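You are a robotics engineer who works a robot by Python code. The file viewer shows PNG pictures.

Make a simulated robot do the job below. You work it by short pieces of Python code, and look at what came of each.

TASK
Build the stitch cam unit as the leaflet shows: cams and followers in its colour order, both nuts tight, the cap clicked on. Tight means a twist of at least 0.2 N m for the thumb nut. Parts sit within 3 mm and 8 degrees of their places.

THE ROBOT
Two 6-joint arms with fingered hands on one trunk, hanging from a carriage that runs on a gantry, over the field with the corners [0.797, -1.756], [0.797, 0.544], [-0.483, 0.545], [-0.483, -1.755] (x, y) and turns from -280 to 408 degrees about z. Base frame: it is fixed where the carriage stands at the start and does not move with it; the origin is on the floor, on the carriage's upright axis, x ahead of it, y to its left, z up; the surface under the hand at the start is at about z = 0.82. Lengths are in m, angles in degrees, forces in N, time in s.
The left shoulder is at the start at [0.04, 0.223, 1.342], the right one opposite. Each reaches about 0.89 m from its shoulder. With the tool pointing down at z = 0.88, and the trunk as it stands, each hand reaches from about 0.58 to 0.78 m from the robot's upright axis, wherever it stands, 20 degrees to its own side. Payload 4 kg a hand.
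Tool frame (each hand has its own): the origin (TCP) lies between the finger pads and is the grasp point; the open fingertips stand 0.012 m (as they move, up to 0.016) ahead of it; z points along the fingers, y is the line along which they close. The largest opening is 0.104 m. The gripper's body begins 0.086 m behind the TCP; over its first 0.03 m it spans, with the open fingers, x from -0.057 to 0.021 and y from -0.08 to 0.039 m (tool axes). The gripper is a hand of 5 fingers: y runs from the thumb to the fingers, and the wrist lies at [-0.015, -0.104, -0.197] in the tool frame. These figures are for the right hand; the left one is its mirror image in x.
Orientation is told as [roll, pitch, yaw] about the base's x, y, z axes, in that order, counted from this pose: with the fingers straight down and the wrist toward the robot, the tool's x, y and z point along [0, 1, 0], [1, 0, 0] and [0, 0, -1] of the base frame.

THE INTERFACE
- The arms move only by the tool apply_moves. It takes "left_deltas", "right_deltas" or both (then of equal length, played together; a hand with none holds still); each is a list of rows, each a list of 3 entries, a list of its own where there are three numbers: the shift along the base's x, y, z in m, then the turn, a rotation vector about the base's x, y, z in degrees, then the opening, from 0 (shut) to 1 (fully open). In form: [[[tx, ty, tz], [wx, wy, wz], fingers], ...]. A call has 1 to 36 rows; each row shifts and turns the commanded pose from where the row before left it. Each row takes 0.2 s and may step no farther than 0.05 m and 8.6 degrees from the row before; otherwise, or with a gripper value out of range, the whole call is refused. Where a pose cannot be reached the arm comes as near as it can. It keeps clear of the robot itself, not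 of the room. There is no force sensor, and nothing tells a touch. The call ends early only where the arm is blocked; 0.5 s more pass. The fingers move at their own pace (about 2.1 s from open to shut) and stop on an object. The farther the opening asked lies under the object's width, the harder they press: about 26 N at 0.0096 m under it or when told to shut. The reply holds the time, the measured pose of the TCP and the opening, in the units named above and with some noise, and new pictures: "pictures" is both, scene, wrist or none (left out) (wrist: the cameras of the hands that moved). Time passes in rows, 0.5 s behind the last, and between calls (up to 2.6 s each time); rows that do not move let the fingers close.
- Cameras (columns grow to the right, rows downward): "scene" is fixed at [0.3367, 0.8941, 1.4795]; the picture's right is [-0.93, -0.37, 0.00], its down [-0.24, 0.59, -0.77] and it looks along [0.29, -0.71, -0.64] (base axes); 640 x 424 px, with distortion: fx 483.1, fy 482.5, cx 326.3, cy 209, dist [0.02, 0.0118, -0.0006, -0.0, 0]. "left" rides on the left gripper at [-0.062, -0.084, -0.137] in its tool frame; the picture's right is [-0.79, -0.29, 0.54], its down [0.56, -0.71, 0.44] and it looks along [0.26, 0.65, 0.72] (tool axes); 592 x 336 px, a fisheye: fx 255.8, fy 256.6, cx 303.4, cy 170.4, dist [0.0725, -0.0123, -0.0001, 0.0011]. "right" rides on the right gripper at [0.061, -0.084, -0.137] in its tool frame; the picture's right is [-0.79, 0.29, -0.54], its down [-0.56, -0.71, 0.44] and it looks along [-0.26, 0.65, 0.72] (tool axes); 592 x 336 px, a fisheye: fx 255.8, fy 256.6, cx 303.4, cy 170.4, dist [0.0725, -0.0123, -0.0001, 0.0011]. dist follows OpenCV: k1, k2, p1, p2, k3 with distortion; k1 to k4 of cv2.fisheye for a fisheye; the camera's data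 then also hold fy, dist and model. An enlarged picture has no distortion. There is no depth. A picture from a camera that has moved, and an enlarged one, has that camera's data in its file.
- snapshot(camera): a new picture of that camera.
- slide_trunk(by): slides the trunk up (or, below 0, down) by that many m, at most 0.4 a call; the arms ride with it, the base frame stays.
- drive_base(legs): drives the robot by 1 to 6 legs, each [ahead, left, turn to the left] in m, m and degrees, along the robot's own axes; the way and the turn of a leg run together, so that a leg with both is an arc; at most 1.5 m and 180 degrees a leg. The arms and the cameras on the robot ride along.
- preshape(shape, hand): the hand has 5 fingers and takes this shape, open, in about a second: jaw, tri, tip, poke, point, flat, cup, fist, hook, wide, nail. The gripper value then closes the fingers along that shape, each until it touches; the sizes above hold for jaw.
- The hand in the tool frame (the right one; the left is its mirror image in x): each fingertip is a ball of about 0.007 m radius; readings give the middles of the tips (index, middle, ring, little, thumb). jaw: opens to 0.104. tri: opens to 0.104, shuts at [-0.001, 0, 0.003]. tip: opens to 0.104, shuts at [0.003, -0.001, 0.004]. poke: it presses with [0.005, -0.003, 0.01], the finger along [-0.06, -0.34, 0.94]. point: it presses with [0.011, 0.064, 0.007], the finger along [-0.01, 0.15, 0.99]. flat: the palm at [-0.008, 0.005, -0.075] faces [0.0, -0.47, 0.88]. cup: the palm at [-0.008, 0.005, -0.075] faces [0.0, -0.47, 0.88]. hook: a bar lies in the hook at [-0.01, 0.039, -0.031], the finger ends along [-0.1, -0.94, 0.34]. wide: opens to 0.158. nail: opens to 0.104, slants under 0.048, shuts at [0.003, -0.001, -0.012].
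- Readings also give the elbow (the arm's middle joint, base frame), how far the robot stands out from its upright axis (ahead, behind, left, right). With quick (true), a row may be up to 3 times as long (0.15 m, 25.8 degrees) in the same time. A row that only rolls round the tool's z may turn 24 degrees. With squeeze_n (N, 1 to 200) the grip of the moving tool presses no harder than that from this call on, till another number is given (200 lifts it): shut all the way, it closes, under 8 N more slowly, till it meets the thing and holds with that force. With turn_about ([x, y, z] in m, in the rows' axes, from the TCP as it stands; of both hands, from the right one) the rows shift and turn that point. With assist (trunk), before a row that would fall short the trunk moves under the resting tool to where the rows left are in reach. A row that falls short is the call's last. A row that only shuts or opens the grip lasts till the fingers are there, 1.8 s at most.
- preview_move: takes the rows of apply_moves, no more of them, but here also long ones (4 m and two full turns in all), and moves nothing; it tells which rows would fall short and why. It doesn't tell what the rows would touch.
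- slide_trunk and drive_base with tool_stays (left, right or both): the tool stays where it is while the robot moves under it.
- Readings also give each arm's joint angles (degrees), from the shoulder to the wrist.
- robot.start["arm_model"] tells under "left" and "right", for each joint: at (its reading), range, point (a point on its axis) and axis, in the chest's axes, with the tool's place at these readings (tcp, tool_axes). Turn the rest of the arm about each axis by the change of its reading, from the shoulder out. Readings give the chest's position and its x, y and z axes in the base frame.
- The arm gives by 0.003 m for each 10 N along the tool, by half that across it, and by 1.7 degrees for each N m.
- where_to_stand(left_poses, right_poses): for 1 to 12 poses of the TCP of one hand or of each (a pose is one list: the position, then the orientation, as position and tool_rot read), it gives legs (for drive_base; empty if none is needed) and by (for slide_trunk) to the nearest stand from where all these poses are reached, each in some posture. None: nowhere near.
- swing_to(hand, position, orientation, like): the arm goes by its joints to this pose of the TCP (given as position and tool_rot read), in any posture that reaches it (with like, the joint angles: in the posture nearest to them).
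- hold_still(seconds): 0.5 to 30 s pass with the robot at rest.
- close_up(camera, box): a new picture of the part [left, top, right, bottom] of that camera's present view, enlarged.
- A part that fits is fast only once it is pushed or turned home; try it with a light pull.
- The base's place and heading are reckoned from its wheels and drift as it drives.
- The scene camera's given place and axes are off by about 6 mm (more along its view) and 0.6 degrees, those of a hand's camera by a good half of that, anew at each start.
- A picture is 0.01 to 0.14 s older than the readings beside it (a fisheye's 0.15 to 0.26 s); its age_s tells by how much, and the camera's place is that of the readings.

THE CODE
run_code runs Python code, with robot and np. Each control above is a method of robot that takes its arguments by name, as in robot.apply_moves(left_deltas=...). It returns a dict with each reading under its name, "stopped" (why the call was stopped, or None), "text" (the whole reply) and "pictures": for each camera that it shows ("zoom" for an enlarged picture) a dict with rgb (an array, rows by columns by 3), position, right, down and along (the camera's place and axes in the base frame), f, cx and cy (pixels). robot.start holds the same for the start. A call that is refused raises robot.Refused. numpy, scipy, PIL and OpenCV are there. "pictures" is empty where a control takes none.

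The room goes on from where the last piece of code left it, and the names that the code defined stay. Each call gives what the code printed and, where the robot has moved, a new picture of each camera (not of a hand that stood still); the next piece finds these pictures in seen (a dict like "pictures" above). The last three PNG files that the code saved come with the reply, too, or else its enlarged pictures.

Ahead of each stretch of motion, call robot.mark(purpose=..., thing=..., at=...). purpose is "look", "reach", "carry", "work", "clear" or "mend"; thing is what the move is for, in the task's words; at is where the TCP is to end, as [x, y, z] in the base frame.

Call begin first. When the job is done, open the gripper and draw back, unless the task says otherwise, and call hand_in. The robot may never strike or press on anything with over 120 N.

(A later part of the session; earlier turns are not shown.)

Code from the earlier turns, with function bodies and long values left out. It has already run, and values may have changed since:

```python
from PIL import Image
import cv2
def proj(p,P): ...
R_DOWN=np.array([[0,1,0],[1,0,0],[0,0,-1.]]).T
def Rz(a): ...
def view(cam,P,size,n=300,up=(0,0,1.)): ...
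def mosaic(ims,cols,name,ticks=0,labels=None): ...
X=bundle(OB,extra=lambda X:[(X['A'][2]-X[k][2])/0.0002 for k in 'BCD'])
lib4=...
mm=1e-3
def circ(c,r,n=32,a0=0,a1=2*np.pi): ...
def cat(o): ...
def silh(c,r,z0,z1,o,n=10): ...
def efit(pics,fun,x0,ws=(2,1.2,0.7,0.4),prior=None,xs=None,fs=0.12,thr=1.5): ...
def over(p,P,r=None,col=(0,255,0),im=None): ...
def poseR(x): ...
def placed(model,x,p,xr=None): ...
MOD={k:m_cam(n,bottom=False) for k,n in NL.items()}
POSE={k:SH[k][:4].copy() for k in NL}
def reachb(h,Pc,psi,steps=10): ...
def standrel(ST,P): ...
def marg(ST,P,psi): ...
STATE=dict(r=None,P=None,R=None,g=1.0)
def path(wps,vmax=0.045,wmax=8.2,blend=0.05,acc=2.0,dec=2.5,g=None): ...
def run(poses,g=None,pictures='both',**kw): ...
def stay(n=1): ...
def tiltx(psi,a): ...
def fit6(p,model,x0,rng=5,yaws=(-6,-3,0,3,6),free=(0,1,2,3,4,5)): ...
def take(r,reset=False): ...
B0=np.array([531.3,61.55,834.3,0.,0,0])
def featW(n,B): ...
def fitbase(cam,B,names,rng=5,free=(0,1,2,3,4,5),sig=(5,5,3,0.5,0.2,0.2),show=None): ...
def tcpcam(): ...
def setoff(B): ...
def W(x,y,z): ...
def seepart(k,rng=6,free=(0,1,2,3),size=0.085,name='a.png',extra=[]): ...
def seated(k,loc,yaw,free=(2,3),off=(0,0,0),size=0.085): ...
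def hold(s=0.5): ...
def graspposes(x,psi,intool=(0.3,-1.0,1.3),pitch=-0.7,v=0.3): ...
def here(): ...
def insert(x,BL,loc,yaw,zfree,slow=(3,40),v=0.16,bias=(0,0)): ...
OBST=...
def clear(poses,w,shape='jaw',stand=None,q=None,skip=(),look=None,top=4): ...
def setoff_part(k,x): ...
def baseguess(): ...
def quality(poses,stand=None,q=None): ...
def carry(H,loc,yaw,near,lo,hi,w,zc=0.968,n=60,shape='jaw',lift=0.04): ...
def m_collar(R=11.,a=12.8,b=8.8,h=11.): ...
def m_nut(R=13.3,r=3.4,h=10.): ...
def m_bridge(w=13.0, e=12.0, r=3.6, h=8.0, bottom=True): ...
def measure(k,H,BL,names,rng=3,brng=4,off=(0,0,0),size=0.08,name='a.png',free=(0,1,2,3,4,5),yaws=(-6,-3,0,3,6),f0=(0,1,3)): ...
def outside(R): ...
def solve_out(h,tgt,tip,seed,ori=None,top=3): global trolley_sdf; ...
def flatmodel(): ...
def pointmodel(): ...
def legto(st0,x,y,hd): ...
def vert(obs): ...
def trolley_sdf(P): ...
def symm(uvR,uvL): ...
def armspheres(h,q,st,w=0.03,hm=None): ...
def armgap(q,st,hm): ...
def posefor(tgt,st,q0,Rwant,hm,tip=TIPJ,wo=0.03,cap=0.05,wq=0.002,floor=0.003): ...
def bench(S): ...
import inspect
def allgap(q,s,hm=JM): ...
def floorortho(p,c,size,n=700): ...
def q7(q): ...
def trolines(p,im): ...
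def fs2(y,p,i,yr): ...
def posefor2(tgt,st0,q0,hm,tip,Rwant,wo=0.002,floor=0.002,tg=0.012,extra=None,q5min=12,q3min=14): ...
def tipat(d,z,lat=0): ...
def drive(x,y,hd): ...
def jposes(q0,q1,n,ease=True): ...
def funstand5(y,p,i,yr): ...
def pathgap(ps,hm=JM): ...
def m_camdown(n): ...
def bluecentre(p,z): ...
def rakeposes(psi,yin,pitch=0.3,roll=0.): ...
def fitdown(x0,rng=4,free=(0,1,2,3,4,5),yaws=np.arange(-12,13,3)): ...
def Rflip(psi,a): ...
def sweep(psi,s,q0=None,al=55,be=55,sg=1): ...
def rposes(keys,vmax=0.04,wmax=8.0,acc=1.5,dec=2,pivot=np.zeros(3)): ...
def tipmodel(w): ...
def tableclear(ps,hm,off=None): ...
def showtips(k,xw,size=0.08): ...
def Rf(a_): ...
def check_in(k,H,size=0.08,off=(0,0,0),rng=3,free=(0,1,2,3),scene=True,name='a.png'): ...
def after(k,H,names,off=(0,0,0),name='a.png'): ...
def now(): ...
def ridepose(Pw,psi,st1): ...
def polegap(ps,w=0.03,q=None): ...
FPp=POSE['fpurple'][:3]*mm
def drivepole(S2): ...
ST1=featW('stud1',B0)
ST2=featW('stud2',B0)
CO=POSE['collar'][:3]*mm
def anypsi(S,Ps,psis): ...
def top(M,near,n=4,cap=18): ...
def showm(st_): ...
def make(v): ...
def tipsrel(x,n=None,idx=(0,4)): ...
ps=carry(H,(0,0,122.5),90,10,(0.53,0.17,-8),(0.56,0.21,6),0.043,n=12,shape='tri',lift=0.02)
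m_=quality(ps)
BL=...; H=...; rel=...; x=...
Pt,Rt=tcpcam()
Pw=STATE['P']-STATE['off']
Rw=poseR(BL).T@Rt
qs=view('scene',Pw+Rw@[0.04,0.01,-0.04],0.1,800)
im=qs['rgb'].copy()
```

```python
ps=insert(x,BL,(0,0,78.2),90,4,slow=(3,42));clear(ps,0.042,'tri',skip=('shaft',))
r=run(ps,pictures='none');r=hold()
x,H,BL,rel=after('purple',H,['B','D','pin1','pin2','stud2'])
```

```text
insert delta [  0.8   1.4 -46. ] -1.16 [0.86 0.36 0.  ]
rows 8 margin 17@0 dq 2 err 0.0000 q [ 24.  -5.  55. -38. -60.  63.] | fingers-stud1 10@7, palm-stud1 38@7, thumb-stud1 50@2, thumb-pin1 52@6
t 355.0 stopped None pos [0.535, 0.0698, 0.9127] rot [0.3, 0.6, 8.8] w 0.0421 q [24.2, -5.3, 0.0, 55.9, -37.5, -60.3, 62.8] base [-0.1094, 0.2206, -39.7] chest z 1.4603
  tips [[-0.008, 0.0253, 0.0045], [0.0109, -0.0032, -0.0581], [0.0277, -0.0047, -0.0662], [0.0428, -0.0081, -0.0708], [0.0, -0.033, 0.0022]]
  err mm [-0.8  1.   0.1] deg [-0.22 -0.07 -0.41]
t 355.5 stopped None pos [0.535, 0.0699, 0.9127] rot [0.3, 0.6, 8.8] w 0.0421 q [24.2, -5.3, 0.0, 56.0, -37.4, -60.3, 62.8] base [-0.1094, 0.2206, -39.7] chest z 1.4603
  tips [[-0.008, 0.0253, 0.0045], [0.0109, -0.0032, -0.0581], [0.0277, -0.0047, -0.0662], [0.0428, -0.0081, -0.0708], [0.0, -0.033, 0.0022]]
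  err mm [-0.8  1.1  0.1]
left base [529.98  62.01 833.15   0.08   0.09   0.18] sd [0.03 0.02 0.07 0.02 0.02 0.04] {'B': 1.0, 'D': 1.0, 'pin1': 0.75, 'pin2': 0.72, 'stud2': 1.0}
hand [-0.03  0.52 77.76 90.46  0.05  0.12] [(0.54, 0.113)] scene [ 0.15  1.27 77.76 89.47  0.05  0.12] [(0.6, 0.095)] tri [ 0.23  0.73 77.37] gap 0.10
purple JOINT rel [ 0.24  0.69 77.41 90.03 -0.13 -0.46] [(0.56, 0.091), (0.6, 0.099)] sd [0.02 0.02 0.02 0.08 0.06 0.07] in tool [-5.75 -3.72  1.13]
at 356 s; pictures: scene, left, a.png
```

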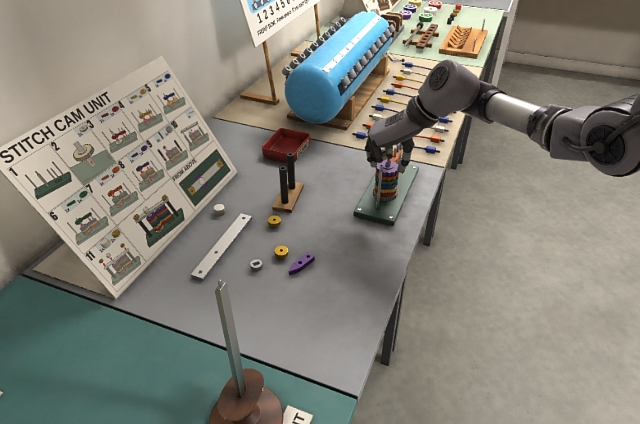

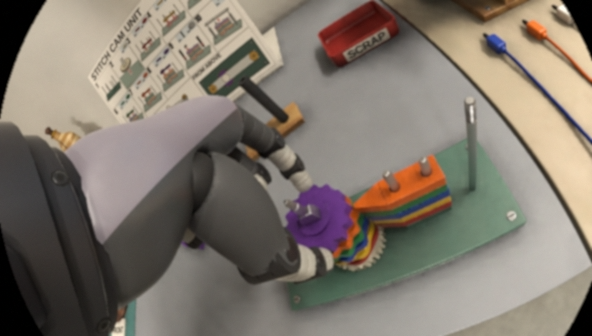

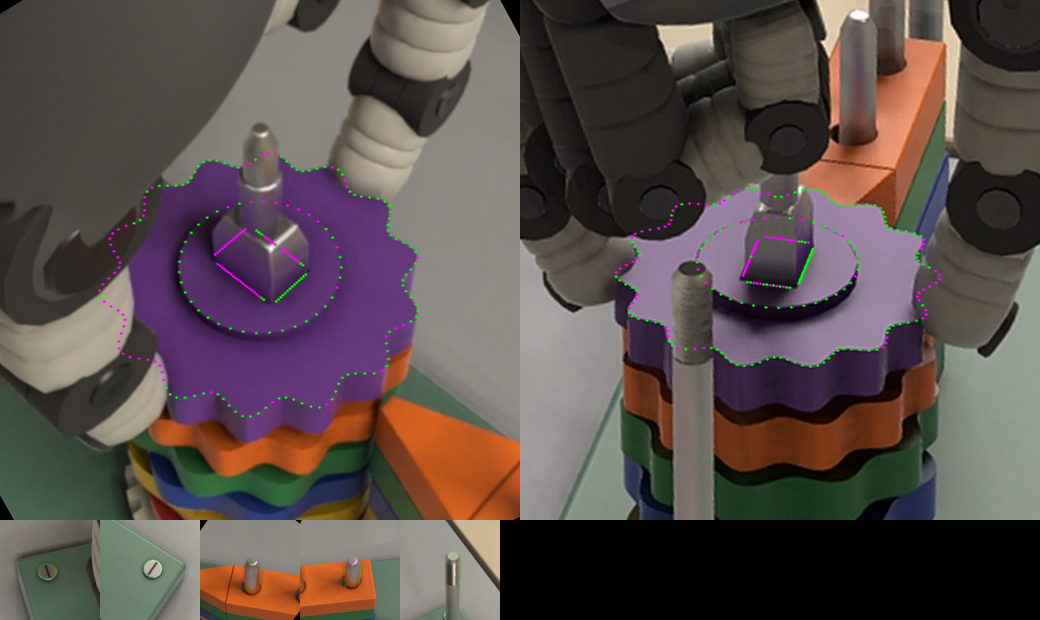

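```python
setoff(BL)
robot.mark(purpose='clear',thing='purple cam',at=[0.535,0.068,0.966])
run(stay(1),0.056/0.104,pictures='none')
ps=path([([*STATE['P'][:2],0.968],STATE['psi'],0.7,here()),(W(0.56,0.15,0.97),0,1,tiltx(0,-0.7))],blend=0.012);clear(ps,0.056,'tri',skip=('shaft',))
r=run(ps,pictures='none')
robot.mark(purpose='reach',thing='purple follower',at=[0.616,0.317,0.832])
r=robot.preshape(shape='tri',hand='left');take(r);STATE['g']=1.0
pg=POSE['fpurple'][3]-90+STATE['dyaw'];ch=FPp-Rz(pg)@R_DOWN@np.array([-0.002,0,0])
ps=path([(W(ch[0],ch[1]-0.01,0.92),pg,1,tiltx(pg,-0.7)),(W(ch[0],ch[1],0.86),pg,0.6,tiltx(pg,-0.7))],blend=0.04);clear(ps,0.07,'tri');print(quality(ps))
r=run(ps,0.032/0.104,pictures='none');r=hold()
i0=seated('purple',(0,0,77),90)
x=seepart('fpurple',extra=[i0],name='b.png');setoff_part('fpurple',x)
```

```text
offset cmd-world [ 1.5  0.4 -0.3] 0.41
t 357.0 stopped None pos [0.535, 0.0693, 0.912] rot [0.4, 0.5, 8.8] w 0.0571 q [24.2, -5.2, 0.0, 55.9, -37.5, -60.3, 62.8] base [-0.1093, 0.2206, -39.7] chest z 1.4603
  tips [[-0.0091, 0.0341, 0.0045], [0.0109, -0.0041, -0.048], [0.0257, -0.0068, -0.0556], [0.0419, -0.0093, -0.0629], [-0.0004, -0.0364, 0.0024]]
  err mm [-0.8  0.5 -0.6] deg [-0.11 -0.15 -0.41]
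rows 6 margin 17@1 dq 7 err 0.0000 q [ 16.   5.  80. -20. -67.  43.] | fingers-stud1 17@0, thumb-stud1 17@3, palm-stud1 45@0, thumb-pin1 54@0
t 358.7 stopped None pos [0.5616, 0.1488, 0.9697] rot [-0.1, -0.8, -0.2] w 0.0571 q [15.9, 4.7, 0.0, 79.7, -20.1, -66.4, 42.7] base [-0.1094, 0.2206, -39.7] chest z 1.4603
  tips [[-0.0091, 0.0341, 0.0045], [0.0109, -0.0041, -0.048], [0.0265, -0.0073, -0.055], [0.0424, -0.0086, -0.0613], [-0.0004, -0.0364, 0.0024]]
  err mm [ 0.1 -1.6 -0. ] deg [-0.1 -0.1 -0.2]
rows 9 margin 29@0 dq 9 err 0.0000 q [ 11.  26.  60.  20. -36.  11.] | thumb-stud1 37@0, fingers-stud1 73@0, thumb-shaft 89@0, fingers-sp1 98@2
(np.float64(26.224879780482794), np.float64(8.59044096067769))
t 361.8 stopped None pos [0.6171, 0.3144, 0.8597] rot [-0.2, -0.8, -19.9] w 0.0325 q [10.9, 25.9, 0.0, 59.8, 19.9, -36.2, 10.7] base [-0.1093, 0.2206, -39.7] chest z 1.4603
  tips [[-0.0081, 0.0227, 0.0045], [0.0101, 0.023, 0.004], [0.0265, -0.0073, -0.055], [0.042, -0.0098, -0.0617], [0.0005, -0.0242, 0.0027]]
  err mm [-1.2 -0.6 -0. ] deg [-0.22 -0.03 -0.23]
t 362.3 stopped None pos [0.6168, 0.3143, 0.8597] rot [-0.2, -0.8, -19.9] w 0.0325 q [10.8, 25.8, 0.0, 59.9, 19.8, -36.3, 10.8] base [-0.1093, 0.2206, -39.7] chest z 1.4603
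  tips [[-0.0081, 0.0227, 0.0045], [0.0101, 0.023, 0.004], [0.0263, -0.0073, -0.0568], [0.042, -0.0098, -0.0617], [0.0005, -0.0242, 0.0027]]
  err mm [-1.5 -0.7 -0. ]
purple seated [ 0.    0.   76.94 91.78  0.    0.  ] [(0.06, 0.169)]
fpurple [616.18 313.05 830.8   69.82   0.     0.  ] vs plan [ 0.24  0.11 -0.65 -0.09] [(0.61, 0.065)] sd [0.16 0.03 0.26 0.11] in tool [-1.74 -0.18 29.5 ]
offset [ 1.7  0.5 -0.9] -0.02
at 362 s; pictures: scene, left, b.png
```

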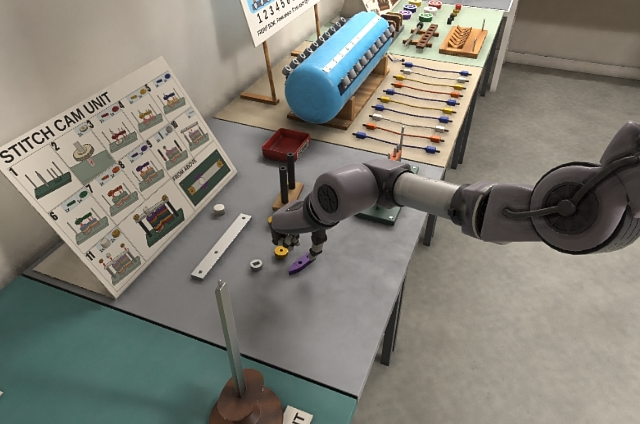

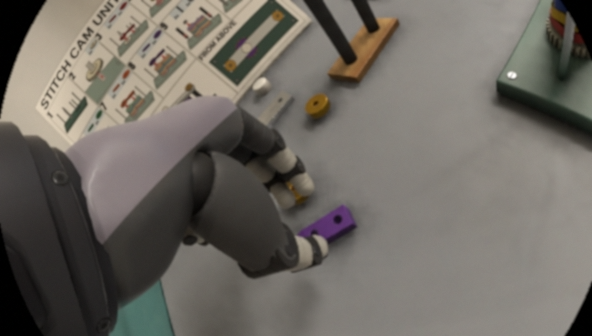

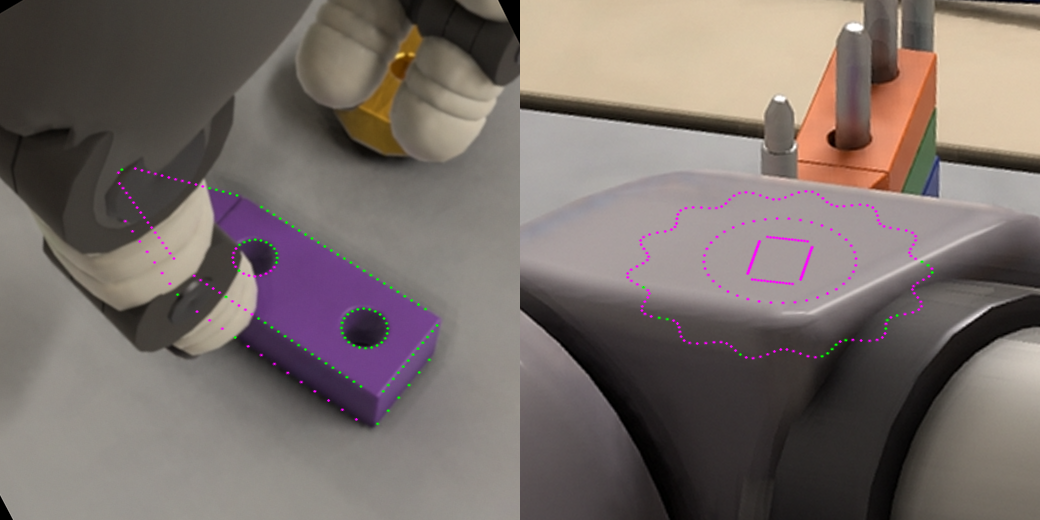

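```python
ps,H=graspposes(x,x[3]-90,intool=(-2,0,1.5),v=0.25)
n=len(ps);r=run(ps+[ps[-1]]*4,[STATE['g']]*(n+1)+[0.012/0.104]*3,pictures='none',squeeze_n=10)
r=hold();x,H=check_in('fpurple',H,off=(0.005,0,0),free=(0,1,2,3),name='b.png')
STATE['off'],STATE['dyaw']=np.array([2,0.9,0])*mm,0.3
ps=carry(H,(0,-66.7,104),90,0,(0.58,0.05,-15),(0.62,0.2,5),0.018,n=16,shape='tri')
m_=quality(ps);print(m_)
if m_[0]>5 and H[0][2]<0.0028:
    robot.mark(purpose='carry',thing='purple follower',at=[0.531,-0.003,0.912])
    r=run(ps);r=hold()
    x,H,BL,rel=measure('fpurple',H,baseguess(),['B','C','D','stud2','stud1'],off=(0.005,0,0))
```

```text
grasp delta [  0.2   0.1 -28. ] -0.4
t 365.3 stopped None pos [0.6188, 0.3151, 0.8313] rot [-0.3, -0.8, -20.3] w 0.0155 q [14.6, 24.2, 0.0, 50.2, 22.0, -30.6, 5.3] base [-0.1093, 0.2206, -39.7] chest z 1.4603
  tips [[-0.0077, 0.0131, 0.0043], [0.0103, 0.0128, 0.0035], [0.0266, -0.0063, -0.0639], [0.0421, -0.0092, -0.0676], [0.0003, -0.0166, 0.0023]]
  err mm [ 0.3  0.  -0.5] deg [-0.45  0.05 -0.19]
t 365.8 stopped None pos [0.6188, 0.3149, 0.8314] rot [-0.3, -0.8, -20.3] w 0.0146 q [14.6, 24.2, 0.0, 50.3, 22.0, -30.7, 5.4] base [-0.1094, 0.2206, -39.7] chest z 1.4603
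  tips [[-0.0077, 0.0131, 0.0043], [0.0103, 0.0128, 0.0035], [0.0269, -0.0055, -0.0651], [0.0425, -0.0078, -0.0704], [-0.0002, -0.016, 0.0029]]
  err mm [ 0.3 -0.2 -0.4]
fpurple held [617.07 313.55 829.61  70.46  -0.2    0.12] [(0.42, 0.063)] sd [0.22 0.05 0.29 0.13] in tool [-2.26 -0.14  1.83]
   yaw in hand 90.7 tilt [0.  0.7]
to [ 0.5334 -0.002   0.9401] -0.4
via [0.58  0.076 0.043] margin 13 dq 9 rows 14 length 0.40
rows 14 margin 13@11 dq 9 err 0.0000 q [ 30. -10.  51. -40. -57.  57.] | fingers-pin1 14@13, thumb-pin1 14@13, fingers-pin2 18@13, thumb-shaft 20@8 | sight arm 135, barrel 77, cam 144
(np.float64(13.18008827593328), np.float64(9.165545980210918))
t 369.1 stopped None pos [0.5343, -0.0027, 0.9404] rot [-0.3, -1.1, -0.7] w 0.0147 q [29.7, -9.7, 0.0, 51.0, -40.0, -56.3, 57.2] base [-0.1094, 0.2206, -39.7] chest z 1.4603
  tips [[-0.0077, 0.0131, 0.0043], [0.01, 0.0135, 0.0042], [0.0273, -0.0035, -0.0657], [0.0428, -0.0065, -0.0698], [-0.0002, -0.016, 0.0029]]
  err mm [ 0.9 -0.7  0.3] deg [-0.3  -0.4  -0.33]
t 369.6 stopped None pos [0.5343, -0.0025, 0.9404] rot [-0.3, -1.1, -0.7] w 0.0158 q [29.7, -9.7, 0.0, 51.0, -40.0, -56.4, 57.2] base [-0.1093, 0.2206, -39.7] chest z 1.4603
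  tips [[-0.0077, 0.0131, 0.0043], [0.0108, 0.0128, 0.0032], [0.0273, -0.0035, -0.0657], [0.0428, -0.0065, -0.0698], [-0.0002, -0.0148, 0.0024]]
  err mm [ 0.9 -0.5  0.3]
left base [530.24  62.85 833.52   0.13   0.12   0.06] sd [0.03 0.03 0.05 0.02 0.02 0.03] {'B': 0.95, 'C': 0.9, 'D': 0.95, 'stud2': 0.75, 'stud1': 0.94}
hand [  0.44 -66.4  104.31  90.31  -0.4   -0.37] [(0.42, 0.101)] scene [  0.44 -68.91 104.31  90.31  -0.4   -0.37] [(0.73, 0.08)] tri [ -0.13 -66.86 105.45] gap 0.32
fpurple JOINT rel [ -0.15 -66.89 105.5   90.14  -0.25   1.22] [(0.4, 0.151), (0.7, 0.083)] sd [0.03 0.03 0.03 0.07 0.07 0.27] in tool [-2.64 -1.03  0.62]
at 370 s; pictures: scene, left, b.png, a.png
```

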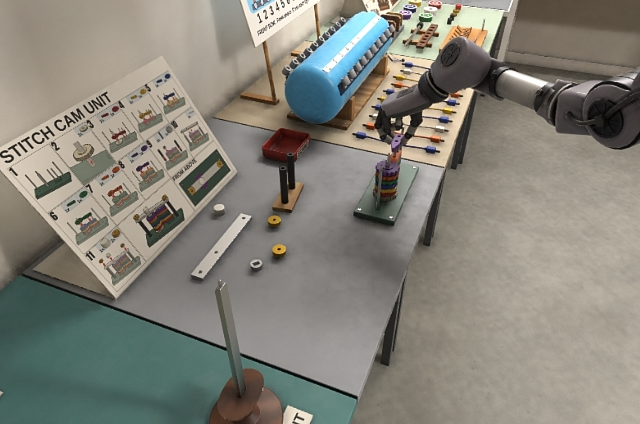

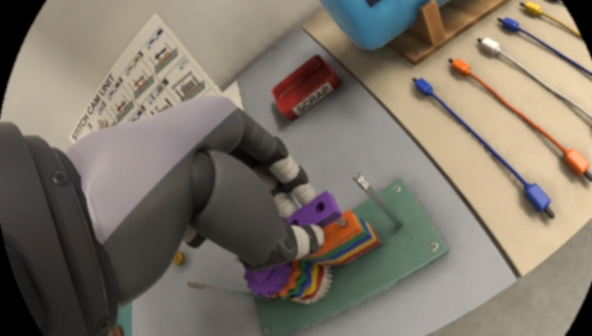

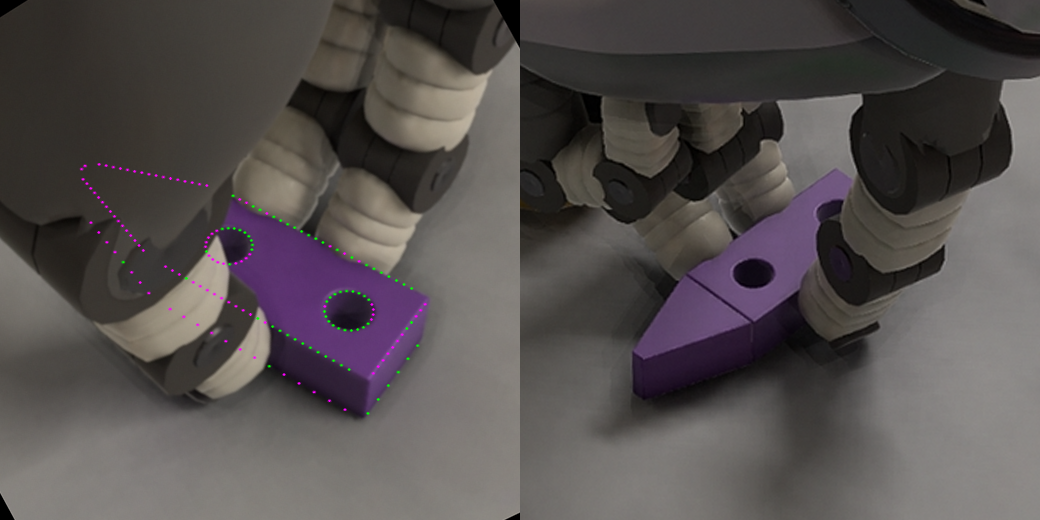

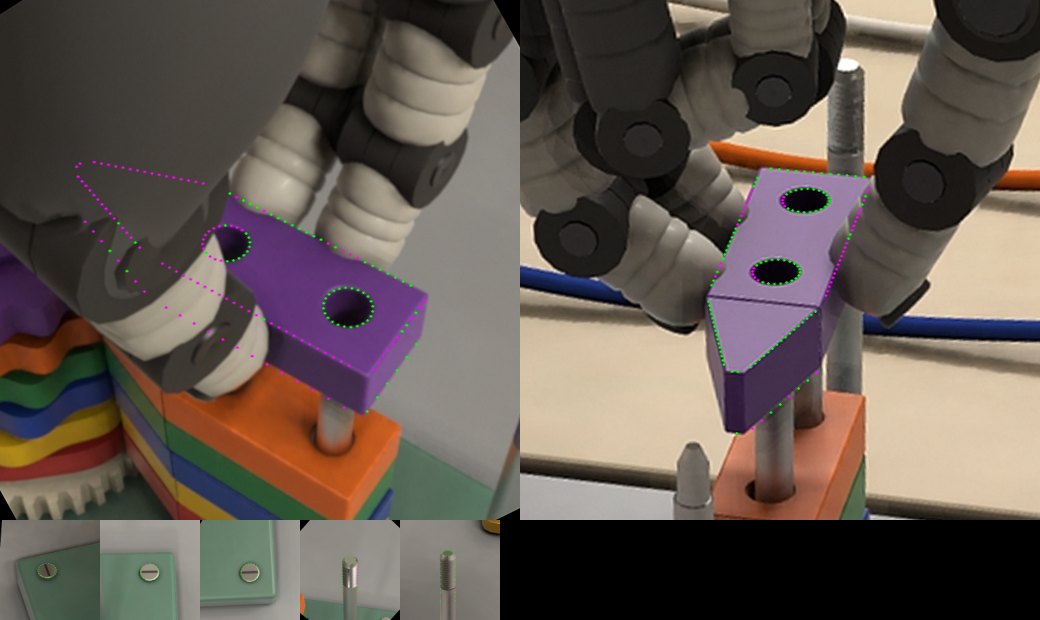

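```python
setoff(BL)
ps=insert(x,BL,(0,-66.85,77.6),90,3,slow=(3,28));clear(ps,0.018,'tri',skip=('pin1','pin2'))
r=run(ps,pictures='none');r=hold()
x,H,BL,rel=after('fpurple',H,['B','C','D','stud2','stud1'],off=(0.005,0,0))
```

```text
offset cmd-world [ 1.2  0.7 -0.3] 0.4
insert delta [  0.1   0.1 -27.9] -0.15 [ 0.25 -1.22  0.  ]
rows 6 margin 13@0 dq 2 err 0.0000 q [ 31.  -9.  43. -44. -51.  63.] | fingers-shaft 18@5, fingers-stud2 31@2, thumb-stud2 37@2, palm-shaft 45@5
t 371.1 stopped None pos [0.5335, -0.003, 0.912] rot [0.1, -2.0, -0.7] w 0.0153 q [30.5, -9.2, 0.0, 43.4, -43.9, -51.0, 63.0] base [-0.1093, 0.2206, -39.7] chest z 1.4603
  tips [[-0.0077, 0.0131, 0.0043], [0.0102, 0.0129, 0.0041], [0.0273, -0.0035, -0.0657], [0.0428, -0.0065, -0.0698], [-0.0002, -0.0148, 0.0024]]
  err mm [-0.1 -1.1 -0.3] deg [-0.16 -0.08 -0.17]
t 371.6 stopped None pos [0.5334, -0.003, 0.9121] rot [0.1, -2.0, -0.7] w 0.0153 q [30.5, -9.2, 0.0, 43.5, -43.9, -51.0, 63.0] base [-0.1093, 0.2206, -39.7] chest z 1.4603
  tips [[-0.0077, 0.0131, 0.0043], [0.0102, 0.0129, 0.0041], [0.0273, -0.0035, -0.0657], [0.0428, -0.0065, -0.0698], [-0.0002, -0.0148, 0.0024]]
  err mm [-0.2 -1.1 -0.2]
left base [529.74  62.45 834.64   0.     0.18   0.02] sd [0.05 0.03 0.13 0.03 0.02 0.04] {'C': 1.0, 'D': 1.0, 'stud2': 0.78, 'stud1': 0.59}
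hand [ -0.18 -66.26  77.47  90.06   0.09   0.33] [(0.39, 0.106)] scene [ -0.11 -66.67  77.47  90.     0.09   0.33] [(0.63, 0.124)] tri [ -0.23 -66.33  77.64] gap 0.12
fpurple JOINT rel [ -0.2  -66.37  77.58  90.01   0.36   0.45] [(0.39, 0.102), (0.66, 0.123)] sd [0.02 0.04 0.03 0.06 0.07 0.24] in tool [-2.76 -0.91  0.51]
at 372 s; pictures: scene, left, a.png
```

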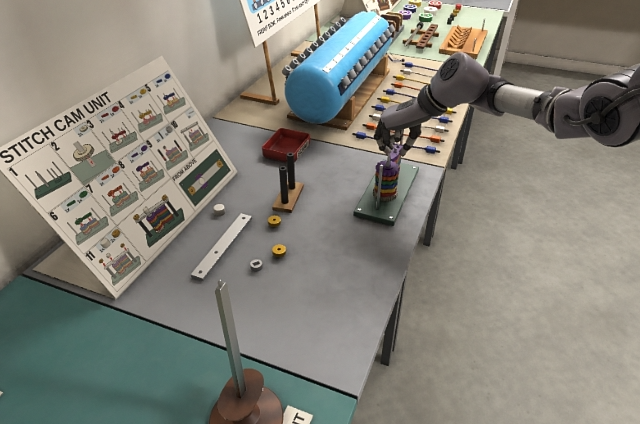

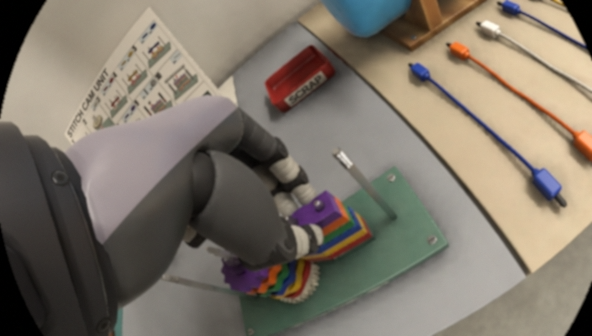

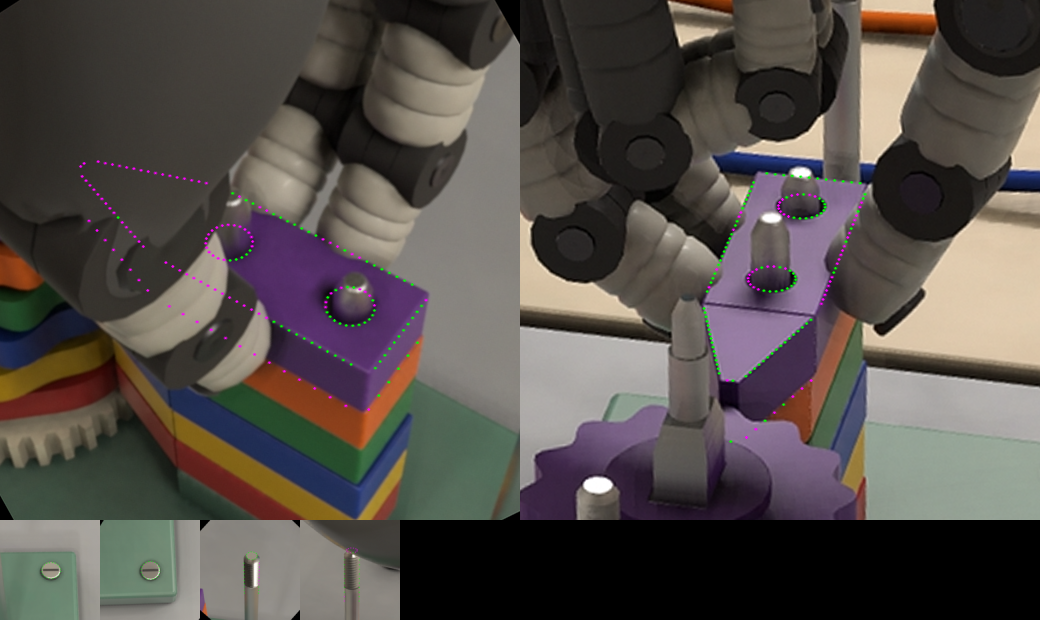

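```python
setoff(BL)
za=robot.close_up(camera='scene',box=[60,120,250,300])['pictures']['zoom']['rgb']
Image.fromarray(cv2.resize(za,None,fx=1000/za.shape[1],fy=1000/za.shape[1],interpolation=cv2.INTER_CUBIC)).save('l.png')
ims=[view('scene',np.r_[X['sp1'][:2]*0.5+X['sp2'][:2]*0.5,0.875],0.14,500),view('scene',np.array([0.848,0.242,0.829]),0.045,500),view('scene',np.array([0.721,0.233,0.828]),0.045,500),view('scene',np.array([0.670,0.3085,0.828]),0.045,500),view('scene',CO-[0,0,0.005],0.045,500),view('scene',np.r_[X['sp1'][:2],0.915],0.045,500)]
mosaic(ims,3,'c.png')
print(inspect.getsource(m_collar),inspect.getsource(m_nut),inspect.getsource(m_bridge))
print(lib4[:lib4.find('def prep')])
```

```text
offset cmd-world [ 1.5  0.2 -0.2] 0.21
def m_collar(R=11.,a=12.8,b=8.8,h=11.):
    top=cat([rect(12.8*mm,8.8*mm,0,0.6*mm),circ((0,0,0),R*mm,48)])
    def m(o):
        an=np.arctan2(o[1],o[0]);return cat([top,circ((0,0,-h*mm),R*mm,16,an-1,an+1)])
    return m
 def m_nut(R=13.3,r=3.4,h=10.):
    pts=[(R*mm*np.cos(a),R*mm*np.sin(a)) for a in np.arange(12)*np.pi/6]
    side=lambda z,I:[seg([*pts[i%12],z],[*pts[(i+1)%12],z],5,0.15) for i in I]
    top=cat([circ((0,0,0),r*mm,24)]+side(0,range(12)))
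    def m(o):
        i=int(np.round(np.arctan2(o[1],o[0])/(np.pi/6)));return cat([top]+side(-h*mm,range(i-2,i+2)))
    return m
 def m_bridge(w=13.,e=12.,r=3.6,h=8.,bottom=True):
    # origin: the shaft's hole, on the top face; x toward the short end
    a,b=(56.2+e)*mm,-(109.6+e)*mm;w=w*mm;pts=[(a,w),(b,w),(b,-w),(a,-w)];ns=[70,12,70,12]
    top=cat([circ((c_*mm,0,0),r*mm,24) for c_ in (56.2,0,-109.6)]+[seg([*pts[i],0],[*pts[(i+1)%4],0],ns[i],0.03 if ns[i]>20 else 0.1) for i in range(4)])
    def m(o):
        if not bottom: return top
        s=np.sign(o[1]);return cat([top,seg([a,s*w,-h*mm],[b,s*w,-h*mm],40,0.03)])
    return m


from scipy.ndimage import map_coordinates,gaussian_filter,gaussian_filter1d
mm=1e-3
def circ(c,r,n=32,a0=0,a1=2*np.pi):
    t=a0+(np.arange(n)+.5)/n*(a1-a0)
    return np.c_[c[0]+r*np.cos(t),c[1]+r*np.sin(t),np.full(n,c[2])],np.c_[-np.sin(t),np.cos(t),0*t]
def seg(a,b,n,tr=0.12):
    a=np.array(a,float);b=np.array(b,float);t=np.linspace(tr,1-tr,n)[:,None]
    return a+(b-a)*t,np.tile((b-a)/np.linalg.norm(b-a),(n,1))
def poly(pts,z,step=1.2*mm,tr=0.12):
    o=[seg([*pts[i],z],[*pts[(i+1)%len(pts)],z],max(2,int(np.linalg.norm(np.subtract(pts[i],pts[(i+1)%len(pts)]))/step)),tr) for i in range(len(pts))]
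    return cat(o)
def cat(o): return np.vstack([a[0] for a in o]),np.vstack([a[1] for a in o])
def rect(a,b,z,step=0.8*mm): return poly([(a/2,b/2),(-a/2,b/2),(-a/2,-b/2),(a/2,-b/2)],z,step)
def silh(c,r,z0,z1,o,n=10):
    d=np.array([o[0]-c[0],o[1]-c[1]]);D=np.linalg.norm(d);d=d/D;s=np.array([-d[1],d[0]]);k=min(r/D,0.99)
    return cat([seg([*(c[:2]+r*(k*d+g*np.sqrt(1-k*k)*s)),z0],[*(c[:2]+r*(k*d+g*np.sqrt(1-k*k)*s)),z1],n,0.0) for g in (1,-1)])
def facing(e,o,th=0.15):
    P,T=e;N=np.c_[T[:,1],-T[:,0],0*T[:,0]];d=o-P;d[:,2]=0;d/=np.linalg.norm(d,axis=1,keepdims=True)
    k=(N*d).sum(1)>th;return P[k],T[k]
at 372 s; pictures: l.png, c.png
```

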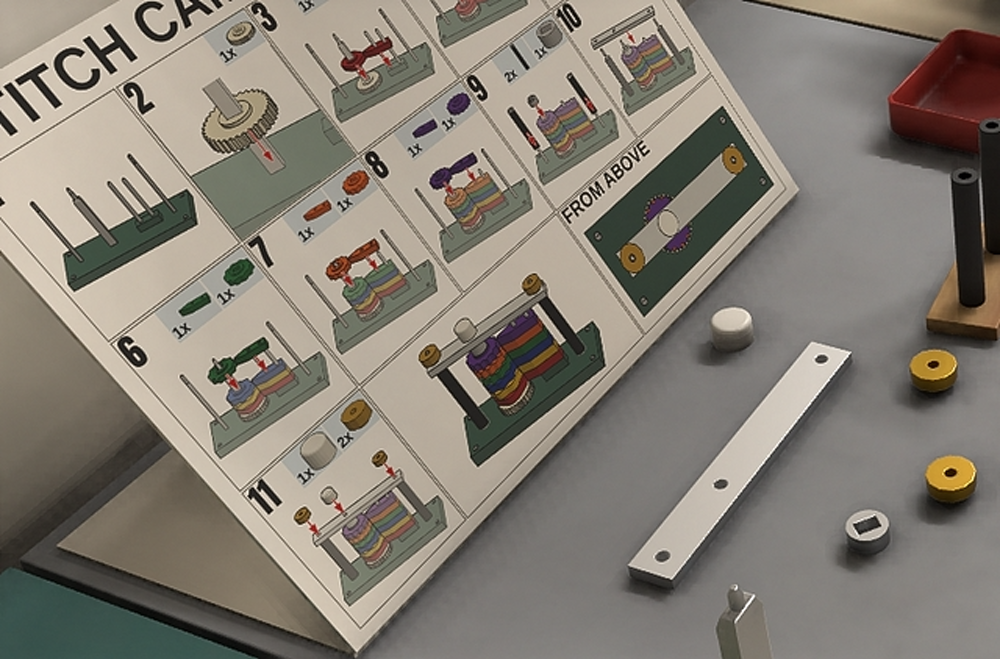

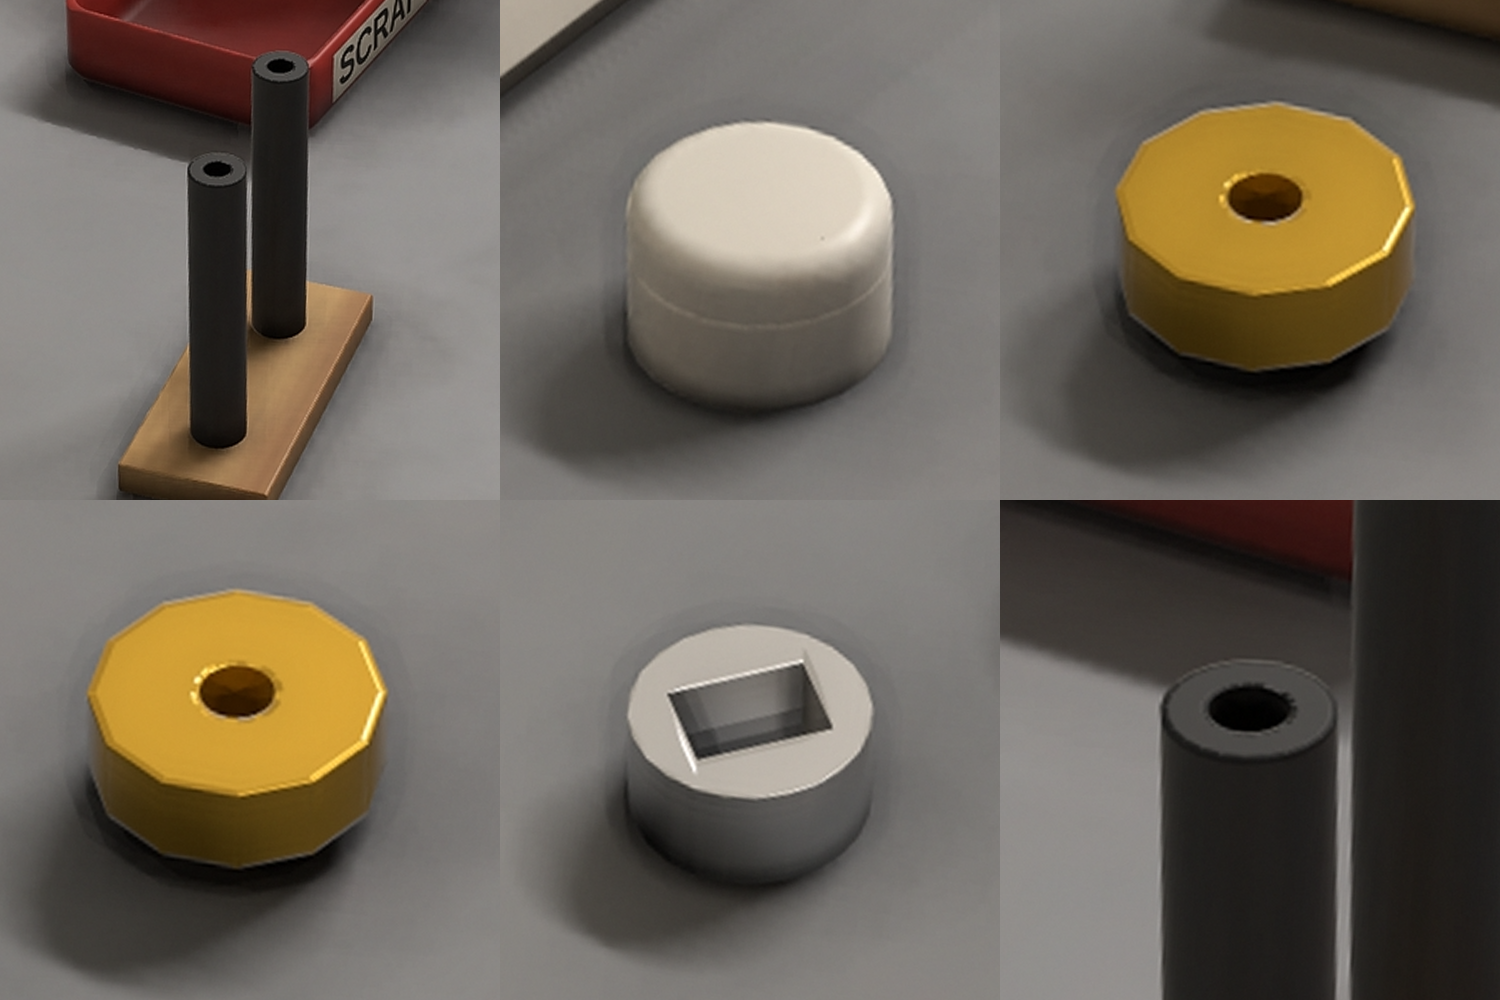

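```python
def m_spacer(R=8.,r=3.6,L=88.,z0=3.,bottom=True):
    def m(o):
        an=np.arctan2(o[1],o[0]);E=[circ((0,0,0),R*mm*0.985,20),circ((0,0,0),r*mm,12),silh(np.zeros(3),R*mm,-z0*mm,-(L-2)*mm,o,24)]
        if bottom: E.append(circ((0,0,-L*mm),R*mm,14,an-1.2,an+1.2))
        return cat(E)
    return m
def m_cap(R=12.,h=16.,f=3.):
    def m(o):
        an=np.arctan2(o[1],o[0]);el=np.arctan2(o[2],np.hypot(o[0],o[1]))
        t=an+np.pi+np.linspace(-1.35,1.35,24);e=np.arctan(np.abs(np.cos(t-an))/np.tan(max(el,0.05)))
        P=np.c_[((R-f)+f*np.cos(e))*np.cos(t),((R-f)+f*np.cos(e))*np.sin(t),-f+f*np.sin(e)]*mm;T=np.gradient(P,axis=0);T/=np.linalg.norm(T,axis=1,keepdims=True)
        return cat([(P,T),silh(np.zeros(3),R*mm,-(f+1)*mm,-(h-1)*mm,o,8),circ((0,0,-h*mm),R*mm,20,an-1.3,an+1.3)])
    return m
ims=[]
for k in ('sp1','sp2'):
    q=view('scene',np.r_[X[k][:2],0.875],0.11,700)
    def fsp(y,p,i,yr): 
        x_=np.r_[y[:3],0,0,0];xr=np.r_[yr[:3],0,0,0];return placed(m_spacer(y[3],3.6,y[4]),x_,p,xr)
    y,info,sd,rr=efit([q],fsp,np.r_[X[k]/mm,8,88],ws=(1.5,1,0.6,0.4,0.3),prior=lambda y:[(y[2]-919.3)/0.3]);print(k,np.round(y,2),info)
    POSE[k]=np.r_[y[:3],0,0,0];MOD[k]=m_spacer();ims.append(cv2.resize(over(q,fsp(y,q,0,y)[0],rr[0]),(500,500)))
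q=view('scene',np.array([0.848,0.242,0.829]),0.045,500)
def fcap(y,p,i,yr): return placed(m_cap(y[2],y[3],y[4]),np.r_[y[:2],820.15+y[3],0,0,0],p,np.r_[yr[:2],820.15+yr[3],0,0,0])
y,info,sd,rr=efit([q],fcap,np.r_[847,241,12,16,3],ws=(2.5,1.5,1,0.6,0.4,0.3));print('cap',np.round(y,2),info,np.round(sd,2));ims.append(over(q,fcap(y,q,0,y)[0],rr[0]))
POSE['cap']=np.r_[y[:2],820.15+y[3],0,0,0];MOD['cap']=m_cap(*y[2:]);CAPD=y[2:]
for k,c_ in (('nut1',(670,308.5)),('nut2',(721,233))):
    MOD[k]=MOD['nut1'];q=view('scene',np.r_[np.array(c_)*mm,0.828],0.045,500)
    x_,info,rr,sd=fit6(q,MOD[k],np.r_[c_,833.2,15,0,0],4,np.arange(-15,15,3),free=(0,1,3));print(k,np.round(x_,2),info);POSE[k]=x_;ims.append(over(q,placed(MOD[k],x_,q)[0],rr[0]))
q=view('scene',CO-[0,0,0.005],0.045,500);x_,info,rr,sd=fit6(q,MOD['collar'],POSE['collar'],2,(0,),free=(0,1,3));print('collar',np.round(x_,2),info);ims.append(over(q,placed(MOD['collar'],x_,q)[0],rr[0]))
mosaic(ims,3,'c.png')
```

```text
sp1 [727.76 165.55 919.3    7.89  88.96] [(0.93, 0.038)]
sp2 [735.87 112.21 919.29   7.91  89.05] [(0.79, 0.055)]
cap [847.12 241.73  11.94  15.7    2.6 ] [(0.93, 0.031)] [0.05 0.06 0.03 0.25 0.43]
nut1 [672.04 307.33 833.2   -0.64   0.     0.  ] [(0.93, 0.076)]
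nut2 [720.36 231.39 833.2   23.94   0.     0.  ] [(0.83, 0.095)]
collar [695.53 356.36 831.26  51.27   0.     0.  ] [(0.98, 0.043)]
at 372 s; pictures: c.png
```

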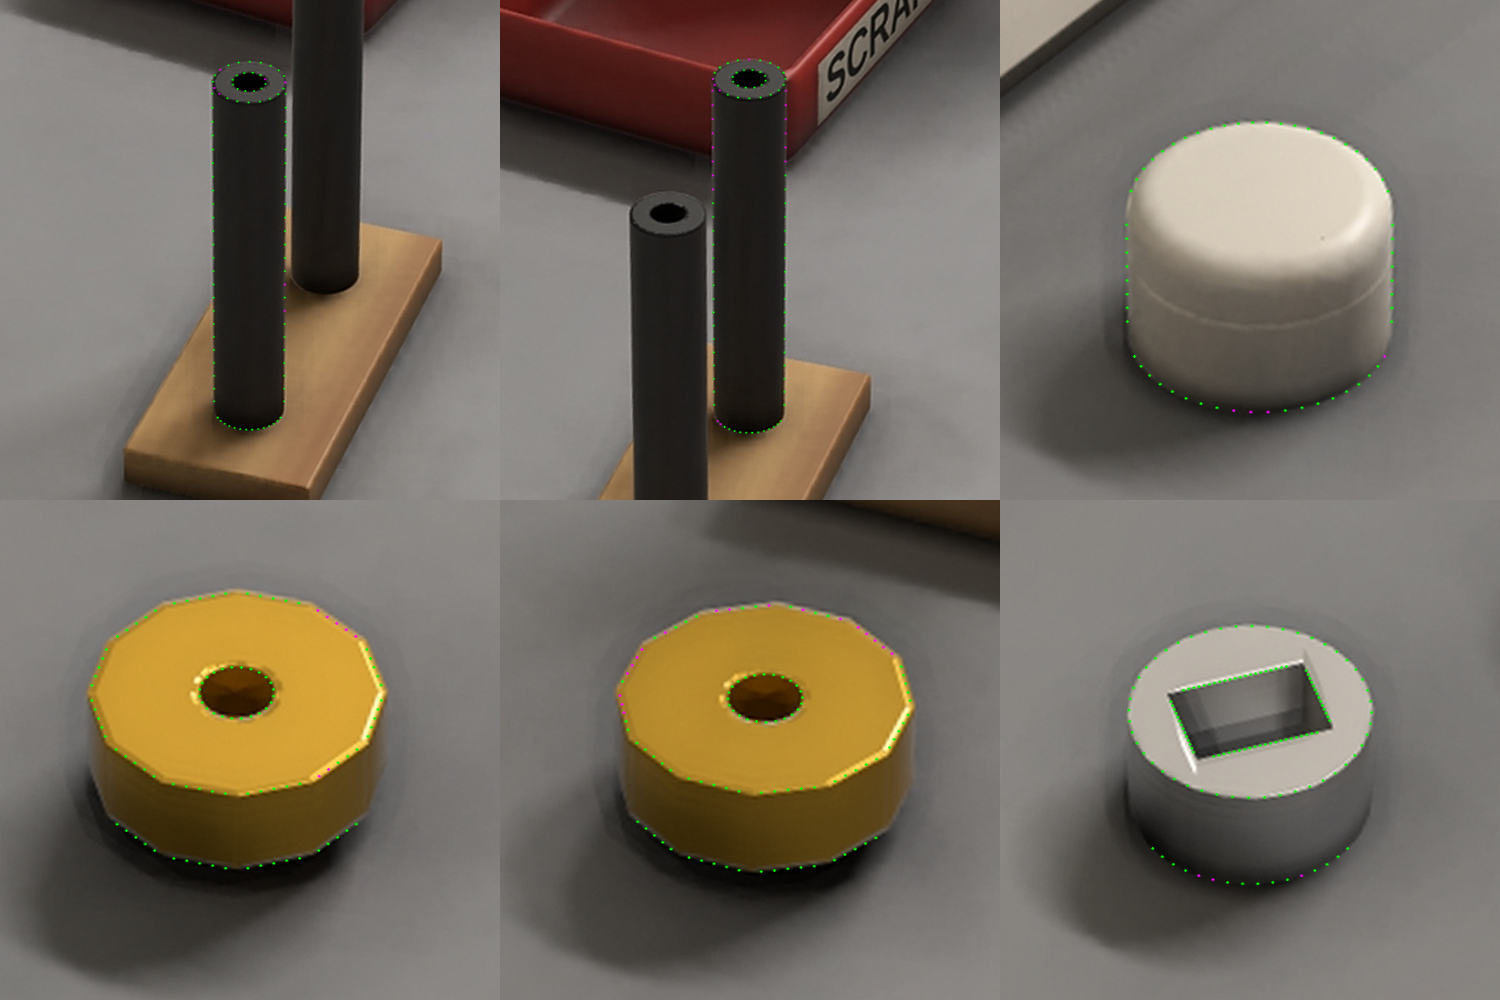

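```python
S=np.stack(np.meshgrid(np.arange(-0.02,0.2,0.01),np.arange(0.1,0.44,0.02),[1.42,1.44,1.46],np.arange(-80,-44,2.5),indexing='ij'),-1).reshape(-1,4)
pp=lambda k:POSE[k][:3]*mm
M=[anypsi(S,[np.r_[pp(k)[:2],0.905],np.r_[pp(k)[:2],1.03]],(0,-20,-40,-60,-80)) for k in ('sp1','sp2')]+[anypsi(S,[np.r_[P[:2],0.91],np.r_[P[:2],1.04]],(0,-20,-40)) for P in (ST1,ST2)]
M+=[anypsi(S,[pp(k),pp(k)+[0,0,0.05]],(20,0,-20,-40,-60,-80,-100)) for k in ('collar','nut1','nut2','cap')]
M+=[marg(S,[0.783,0.329,0.83],0),marg(S,[0.783,0.329,0.9],0),marg(S,[0.5313,0.035,0.93],0),marg(S,[0.5313,0.035,0.965],0)]
pl_=np.arange(-200,91,10);RNG=[]
for P in (ST1,ST2):
    G_=np.array([marg(S,np.r_[P[:2],0.945],p) for p in pl_])>=8;run_=np.zeros(len(S));bst=np.zeros(len(S))
    for g_ in G_: run_=(run_+1)*g_;bst=np.maximum(bst,run_)
    RNG.append((bst-1)*10)
M=np.array(M);RNG=np.array(RNG);sc=np.minimum(M.min(0),15)+np.minimum(RNG.min(0),220)/20-60*(1.46-S[:,2])
for i in np.argsort(-sc)[:10]: print(np.round(S[i],3),np.round(M[:,i]),RNG[:,i])
```

```text
[  0.08   0.36   1.46 -72.5 ] [20. 30. 20. 20. 21. 30. 30. 24. 28. 19. 18. 17.] [220. 230.]
[  0.08   0.34   1.46 -70.  ] [19. 30. 19. 17. 27. 30. 30. 20. 28. 21. 16. 15.] [210. 240.]
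[  0.12   0.42   1.46 -77.5 ] [20. 30. 19. 18. 29. 30. 30. 26. 30. 27. 16. 15.] [210. 210.]
[  0.1    0.42   1.46 -77.5 ] [20. 30. 21. 21. 29. 30. 30. 25. 30. 28. 18. 18.] [210. 210.]
[  0.1    0.4    1.46 -75.  ] [19. 30. 20. 18. 30. 30. 30. 26. 30. 29. 16. 16.] [220. 210.]
[  0.09   0.4    1.46 -75.  ] [22. 30. 21. 20. 30. 30. 30. 24. 29. 28. 18. 17.] [220. 210.]
[  0.1    0.36   1.46 -72.5 ] [16. 30. 17. 16. 28. 30. 30. 26. 29. 27. 15. 14.] [220. 230.]
[  0.08   0.4    1.46 -75.  ] [27. 30. 22. 22. 30. 30. 30. 21. 29. 17. 19. 19.] [220. 200.]
[  0.07   0.38   1.46 -72.5 ] [30. 30. 22. 21. 30. 30. 30. 16. 29. 21. 19. 18.] [220. 200.]
[  0.09   0.42   1.46 -77.5 ] [26. 30. 22. 23. 29. 30. 30. 23. 29. 24. 20. 19.] [210. 200.]
at 372 s; pictures: none, as the robot has not moved
```

```python
def pgap(q,s):
    S=armspheres('left',q,s)[0];A=np.vstack(list(S.values()));return (np.linalg.norm(A[:,None,:3]-OBST['pole'][None,:,:3],axis=2)-A[:,3:4]-OBST['pole'][None,:,3]).min()/mm
def evalst(s,verbose=True):
    s=np.array(s,float);print(s)
    def one(P,psi):
        Q,mg,sv=reachb('left',standrel(np.array([s]),P),np.array([psi-s[3]]));return min(mg[0],abs(Q[0,4])-10),pgap(Q[0],s)
    for k,zs in (('sp1',(0.905,1.03)),('sp2',(0.905,1.03)),('collar',(0.833,0.88)),('nut1',(0.833,0.88)),('nut2',(0.833,0.88)),('cap',(0.833,0.88))):
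        print('  %-6s'%k,' '.join('%d:%d/%d'%(p,*np.min([one(np.r_[pp(k)[:2],z],p) for z in zs],0)) for p in (40,20,0,-20,-40,-60,-80,-100)))
    print('  bridge',np.round([one([0.783,0.329,z],0) for z in (0.83,0.9,0.96)]).tolist())
    for nm_,P in (('s1',ST1),('s2',ST2)):
        print('  ',nm_,' '.join('%d:%d/%d'%(p,*one(np.r_[P[:2],0.945],p)) for p in (60,40,0,-40,-80,-120,-150,-170,-190)))
for s in [(0.08,0.34,1.46,-70),(0.08,0.28,1.46,-66),(0.08,0.22,1.46,-62)]: evalst(s)
```

```text
[  0.08   0.34   1.46 -70.  ]
  sp1    40:4/189 20:14/149 0:28/118 -20:33/109 -40:29/105 -60:-99/103 -80:-99/110 -100:8/129
  sp2    40:7/247 20:16/211 0:26/168 -20:39/134 -40:36/117 -60:31/130 -80:32/142 -100:42/165
  collar 40:32/80 20:29/72 0:22/67 -20:16/53 -40:0/36 -60:-99/39 -80:-99/89 -100:20/95
  nut1   40:27/111 20:37/101 0:30/83 -20:24/71 -40:10/61 -60:0/57 -80:-1/72 -100:14/88
  nut2   40:28/161 20:40/132 0:43/109 -20:29/88 -40:17/73 -60:13/76 -80:16/92 -100:31/117
  cap    40:4/208 20:24/168 0:27/140 -20:16/118 -40:13/116 -60:-5/137 -80:-99/174 -100:-99/182
  bridge [[30.0, 73.0], [32.0, 75.0], [9.0, 171.0]]
   s1 60:0/321 40:10/314 0:19/283 -40:29/213 -80:27/121 -120:32/104 -150:31/133 -170:15/166 -190:0/206
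   s2 60:9/424 40:13/410 0:13/374 -40:18/331 -80:29/274 -120:38/265 -150:22/304 -170:13/346 -190:7/390
[  0.08   0.28   1.46 -66.  ]
  sp1    40:5/193 20:16/155 0:31/129 -20:30/135 -40:-99/124 -60:-99/120 -80:-99/131 -100:29/148
  sp2    40:6/256 20:16/216 0:28/173 -20:36/144 -40:34/136 -60:29/147 -80:24/156 -100:38/180
  collar 40:32/100 20:25/95 0:18/87 -20:11/72 -40:-99/56 -60:-99/73 -80:14/53 -100:26/67
  nut1   40:31/132 20:32/118 0:25/104 -20:20/93 -40:4/80 -60:-5/81 -80:-3/99 -100:18/107
  nut2   40:30/174 20:42/148 0:39/129 -20:25/106 -40:14/94 -60:10/98 -80:15/112 -100:32/135
  cap    40:-99/220 20:-99/181 0:-99/153 -20:-33/134 -40:-25/134 -60:-3/155 -80:-99/209 -100:-99/274
  bridge [[25.0, 95.0], [28.0, 97.0], [-99.0, 185.0]]
   s1 60:0/341 40:13/337 0:19/307 -40:26/230 -80:23/137 -120:29/123 -150:33/144 -170:15/173 -190:0/211
   s2 60:6/441 40:11/429 0:11/402 -40:16/355 -80:29/290 -120:35/274 -150:19/312 -170:8/349 -190:0/388
[  0.08   0.22   1.46 -62.  ]
  sp1    40:6/199 20:20/166 0:6/176 -20:-99/156 -40:-99/142 -60:-99/141 -80:-99/156 -100:-99/170
  sp2    40:7/263 20:18/222 0:30/180 -20:33/158 -40:32/169 -60:18/166 -80:13/175 -100:34/197
  collar 40:28/124 20:21/119 0:14/109 -20:-165/86 -40:-99/76 -60:0/82 -80:18/62 -100:28/76
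  nut1   40:35/153 20:28/138 0:21/128 -20:13/113 -40:-2/92 -60:-8/103 -80:5/123 -100:23/127
  nut2   40:33/191 20:45/169 0:35/149 -20:21/128 -40:10/119 -60:7/125 -80:16/136 -100:35/157
  cap    40:-99/234 20:-99/199 0:-99/171 -20:-33/155 -40:-22/157 -60:-99/179 -80:-99/255 -100:-99/241
  bridge [[20.0, 122.0], [26.0, 118.0], [-99.0, 185.0]]
   s1 60:3/363 40:16/360 0:20/328 -40:22/244 -80:21/157 -120:26/147 -150:34/161 -170:16/184 -190:0/220
   s2 60:6/463 40:9/456 0:9/433 -40:16/381 -80:30/305 -120:34/284 -150:16/323 -170:4/360 -190:-4/398
at 372 s; pictures: none, as the robot has not moved
```

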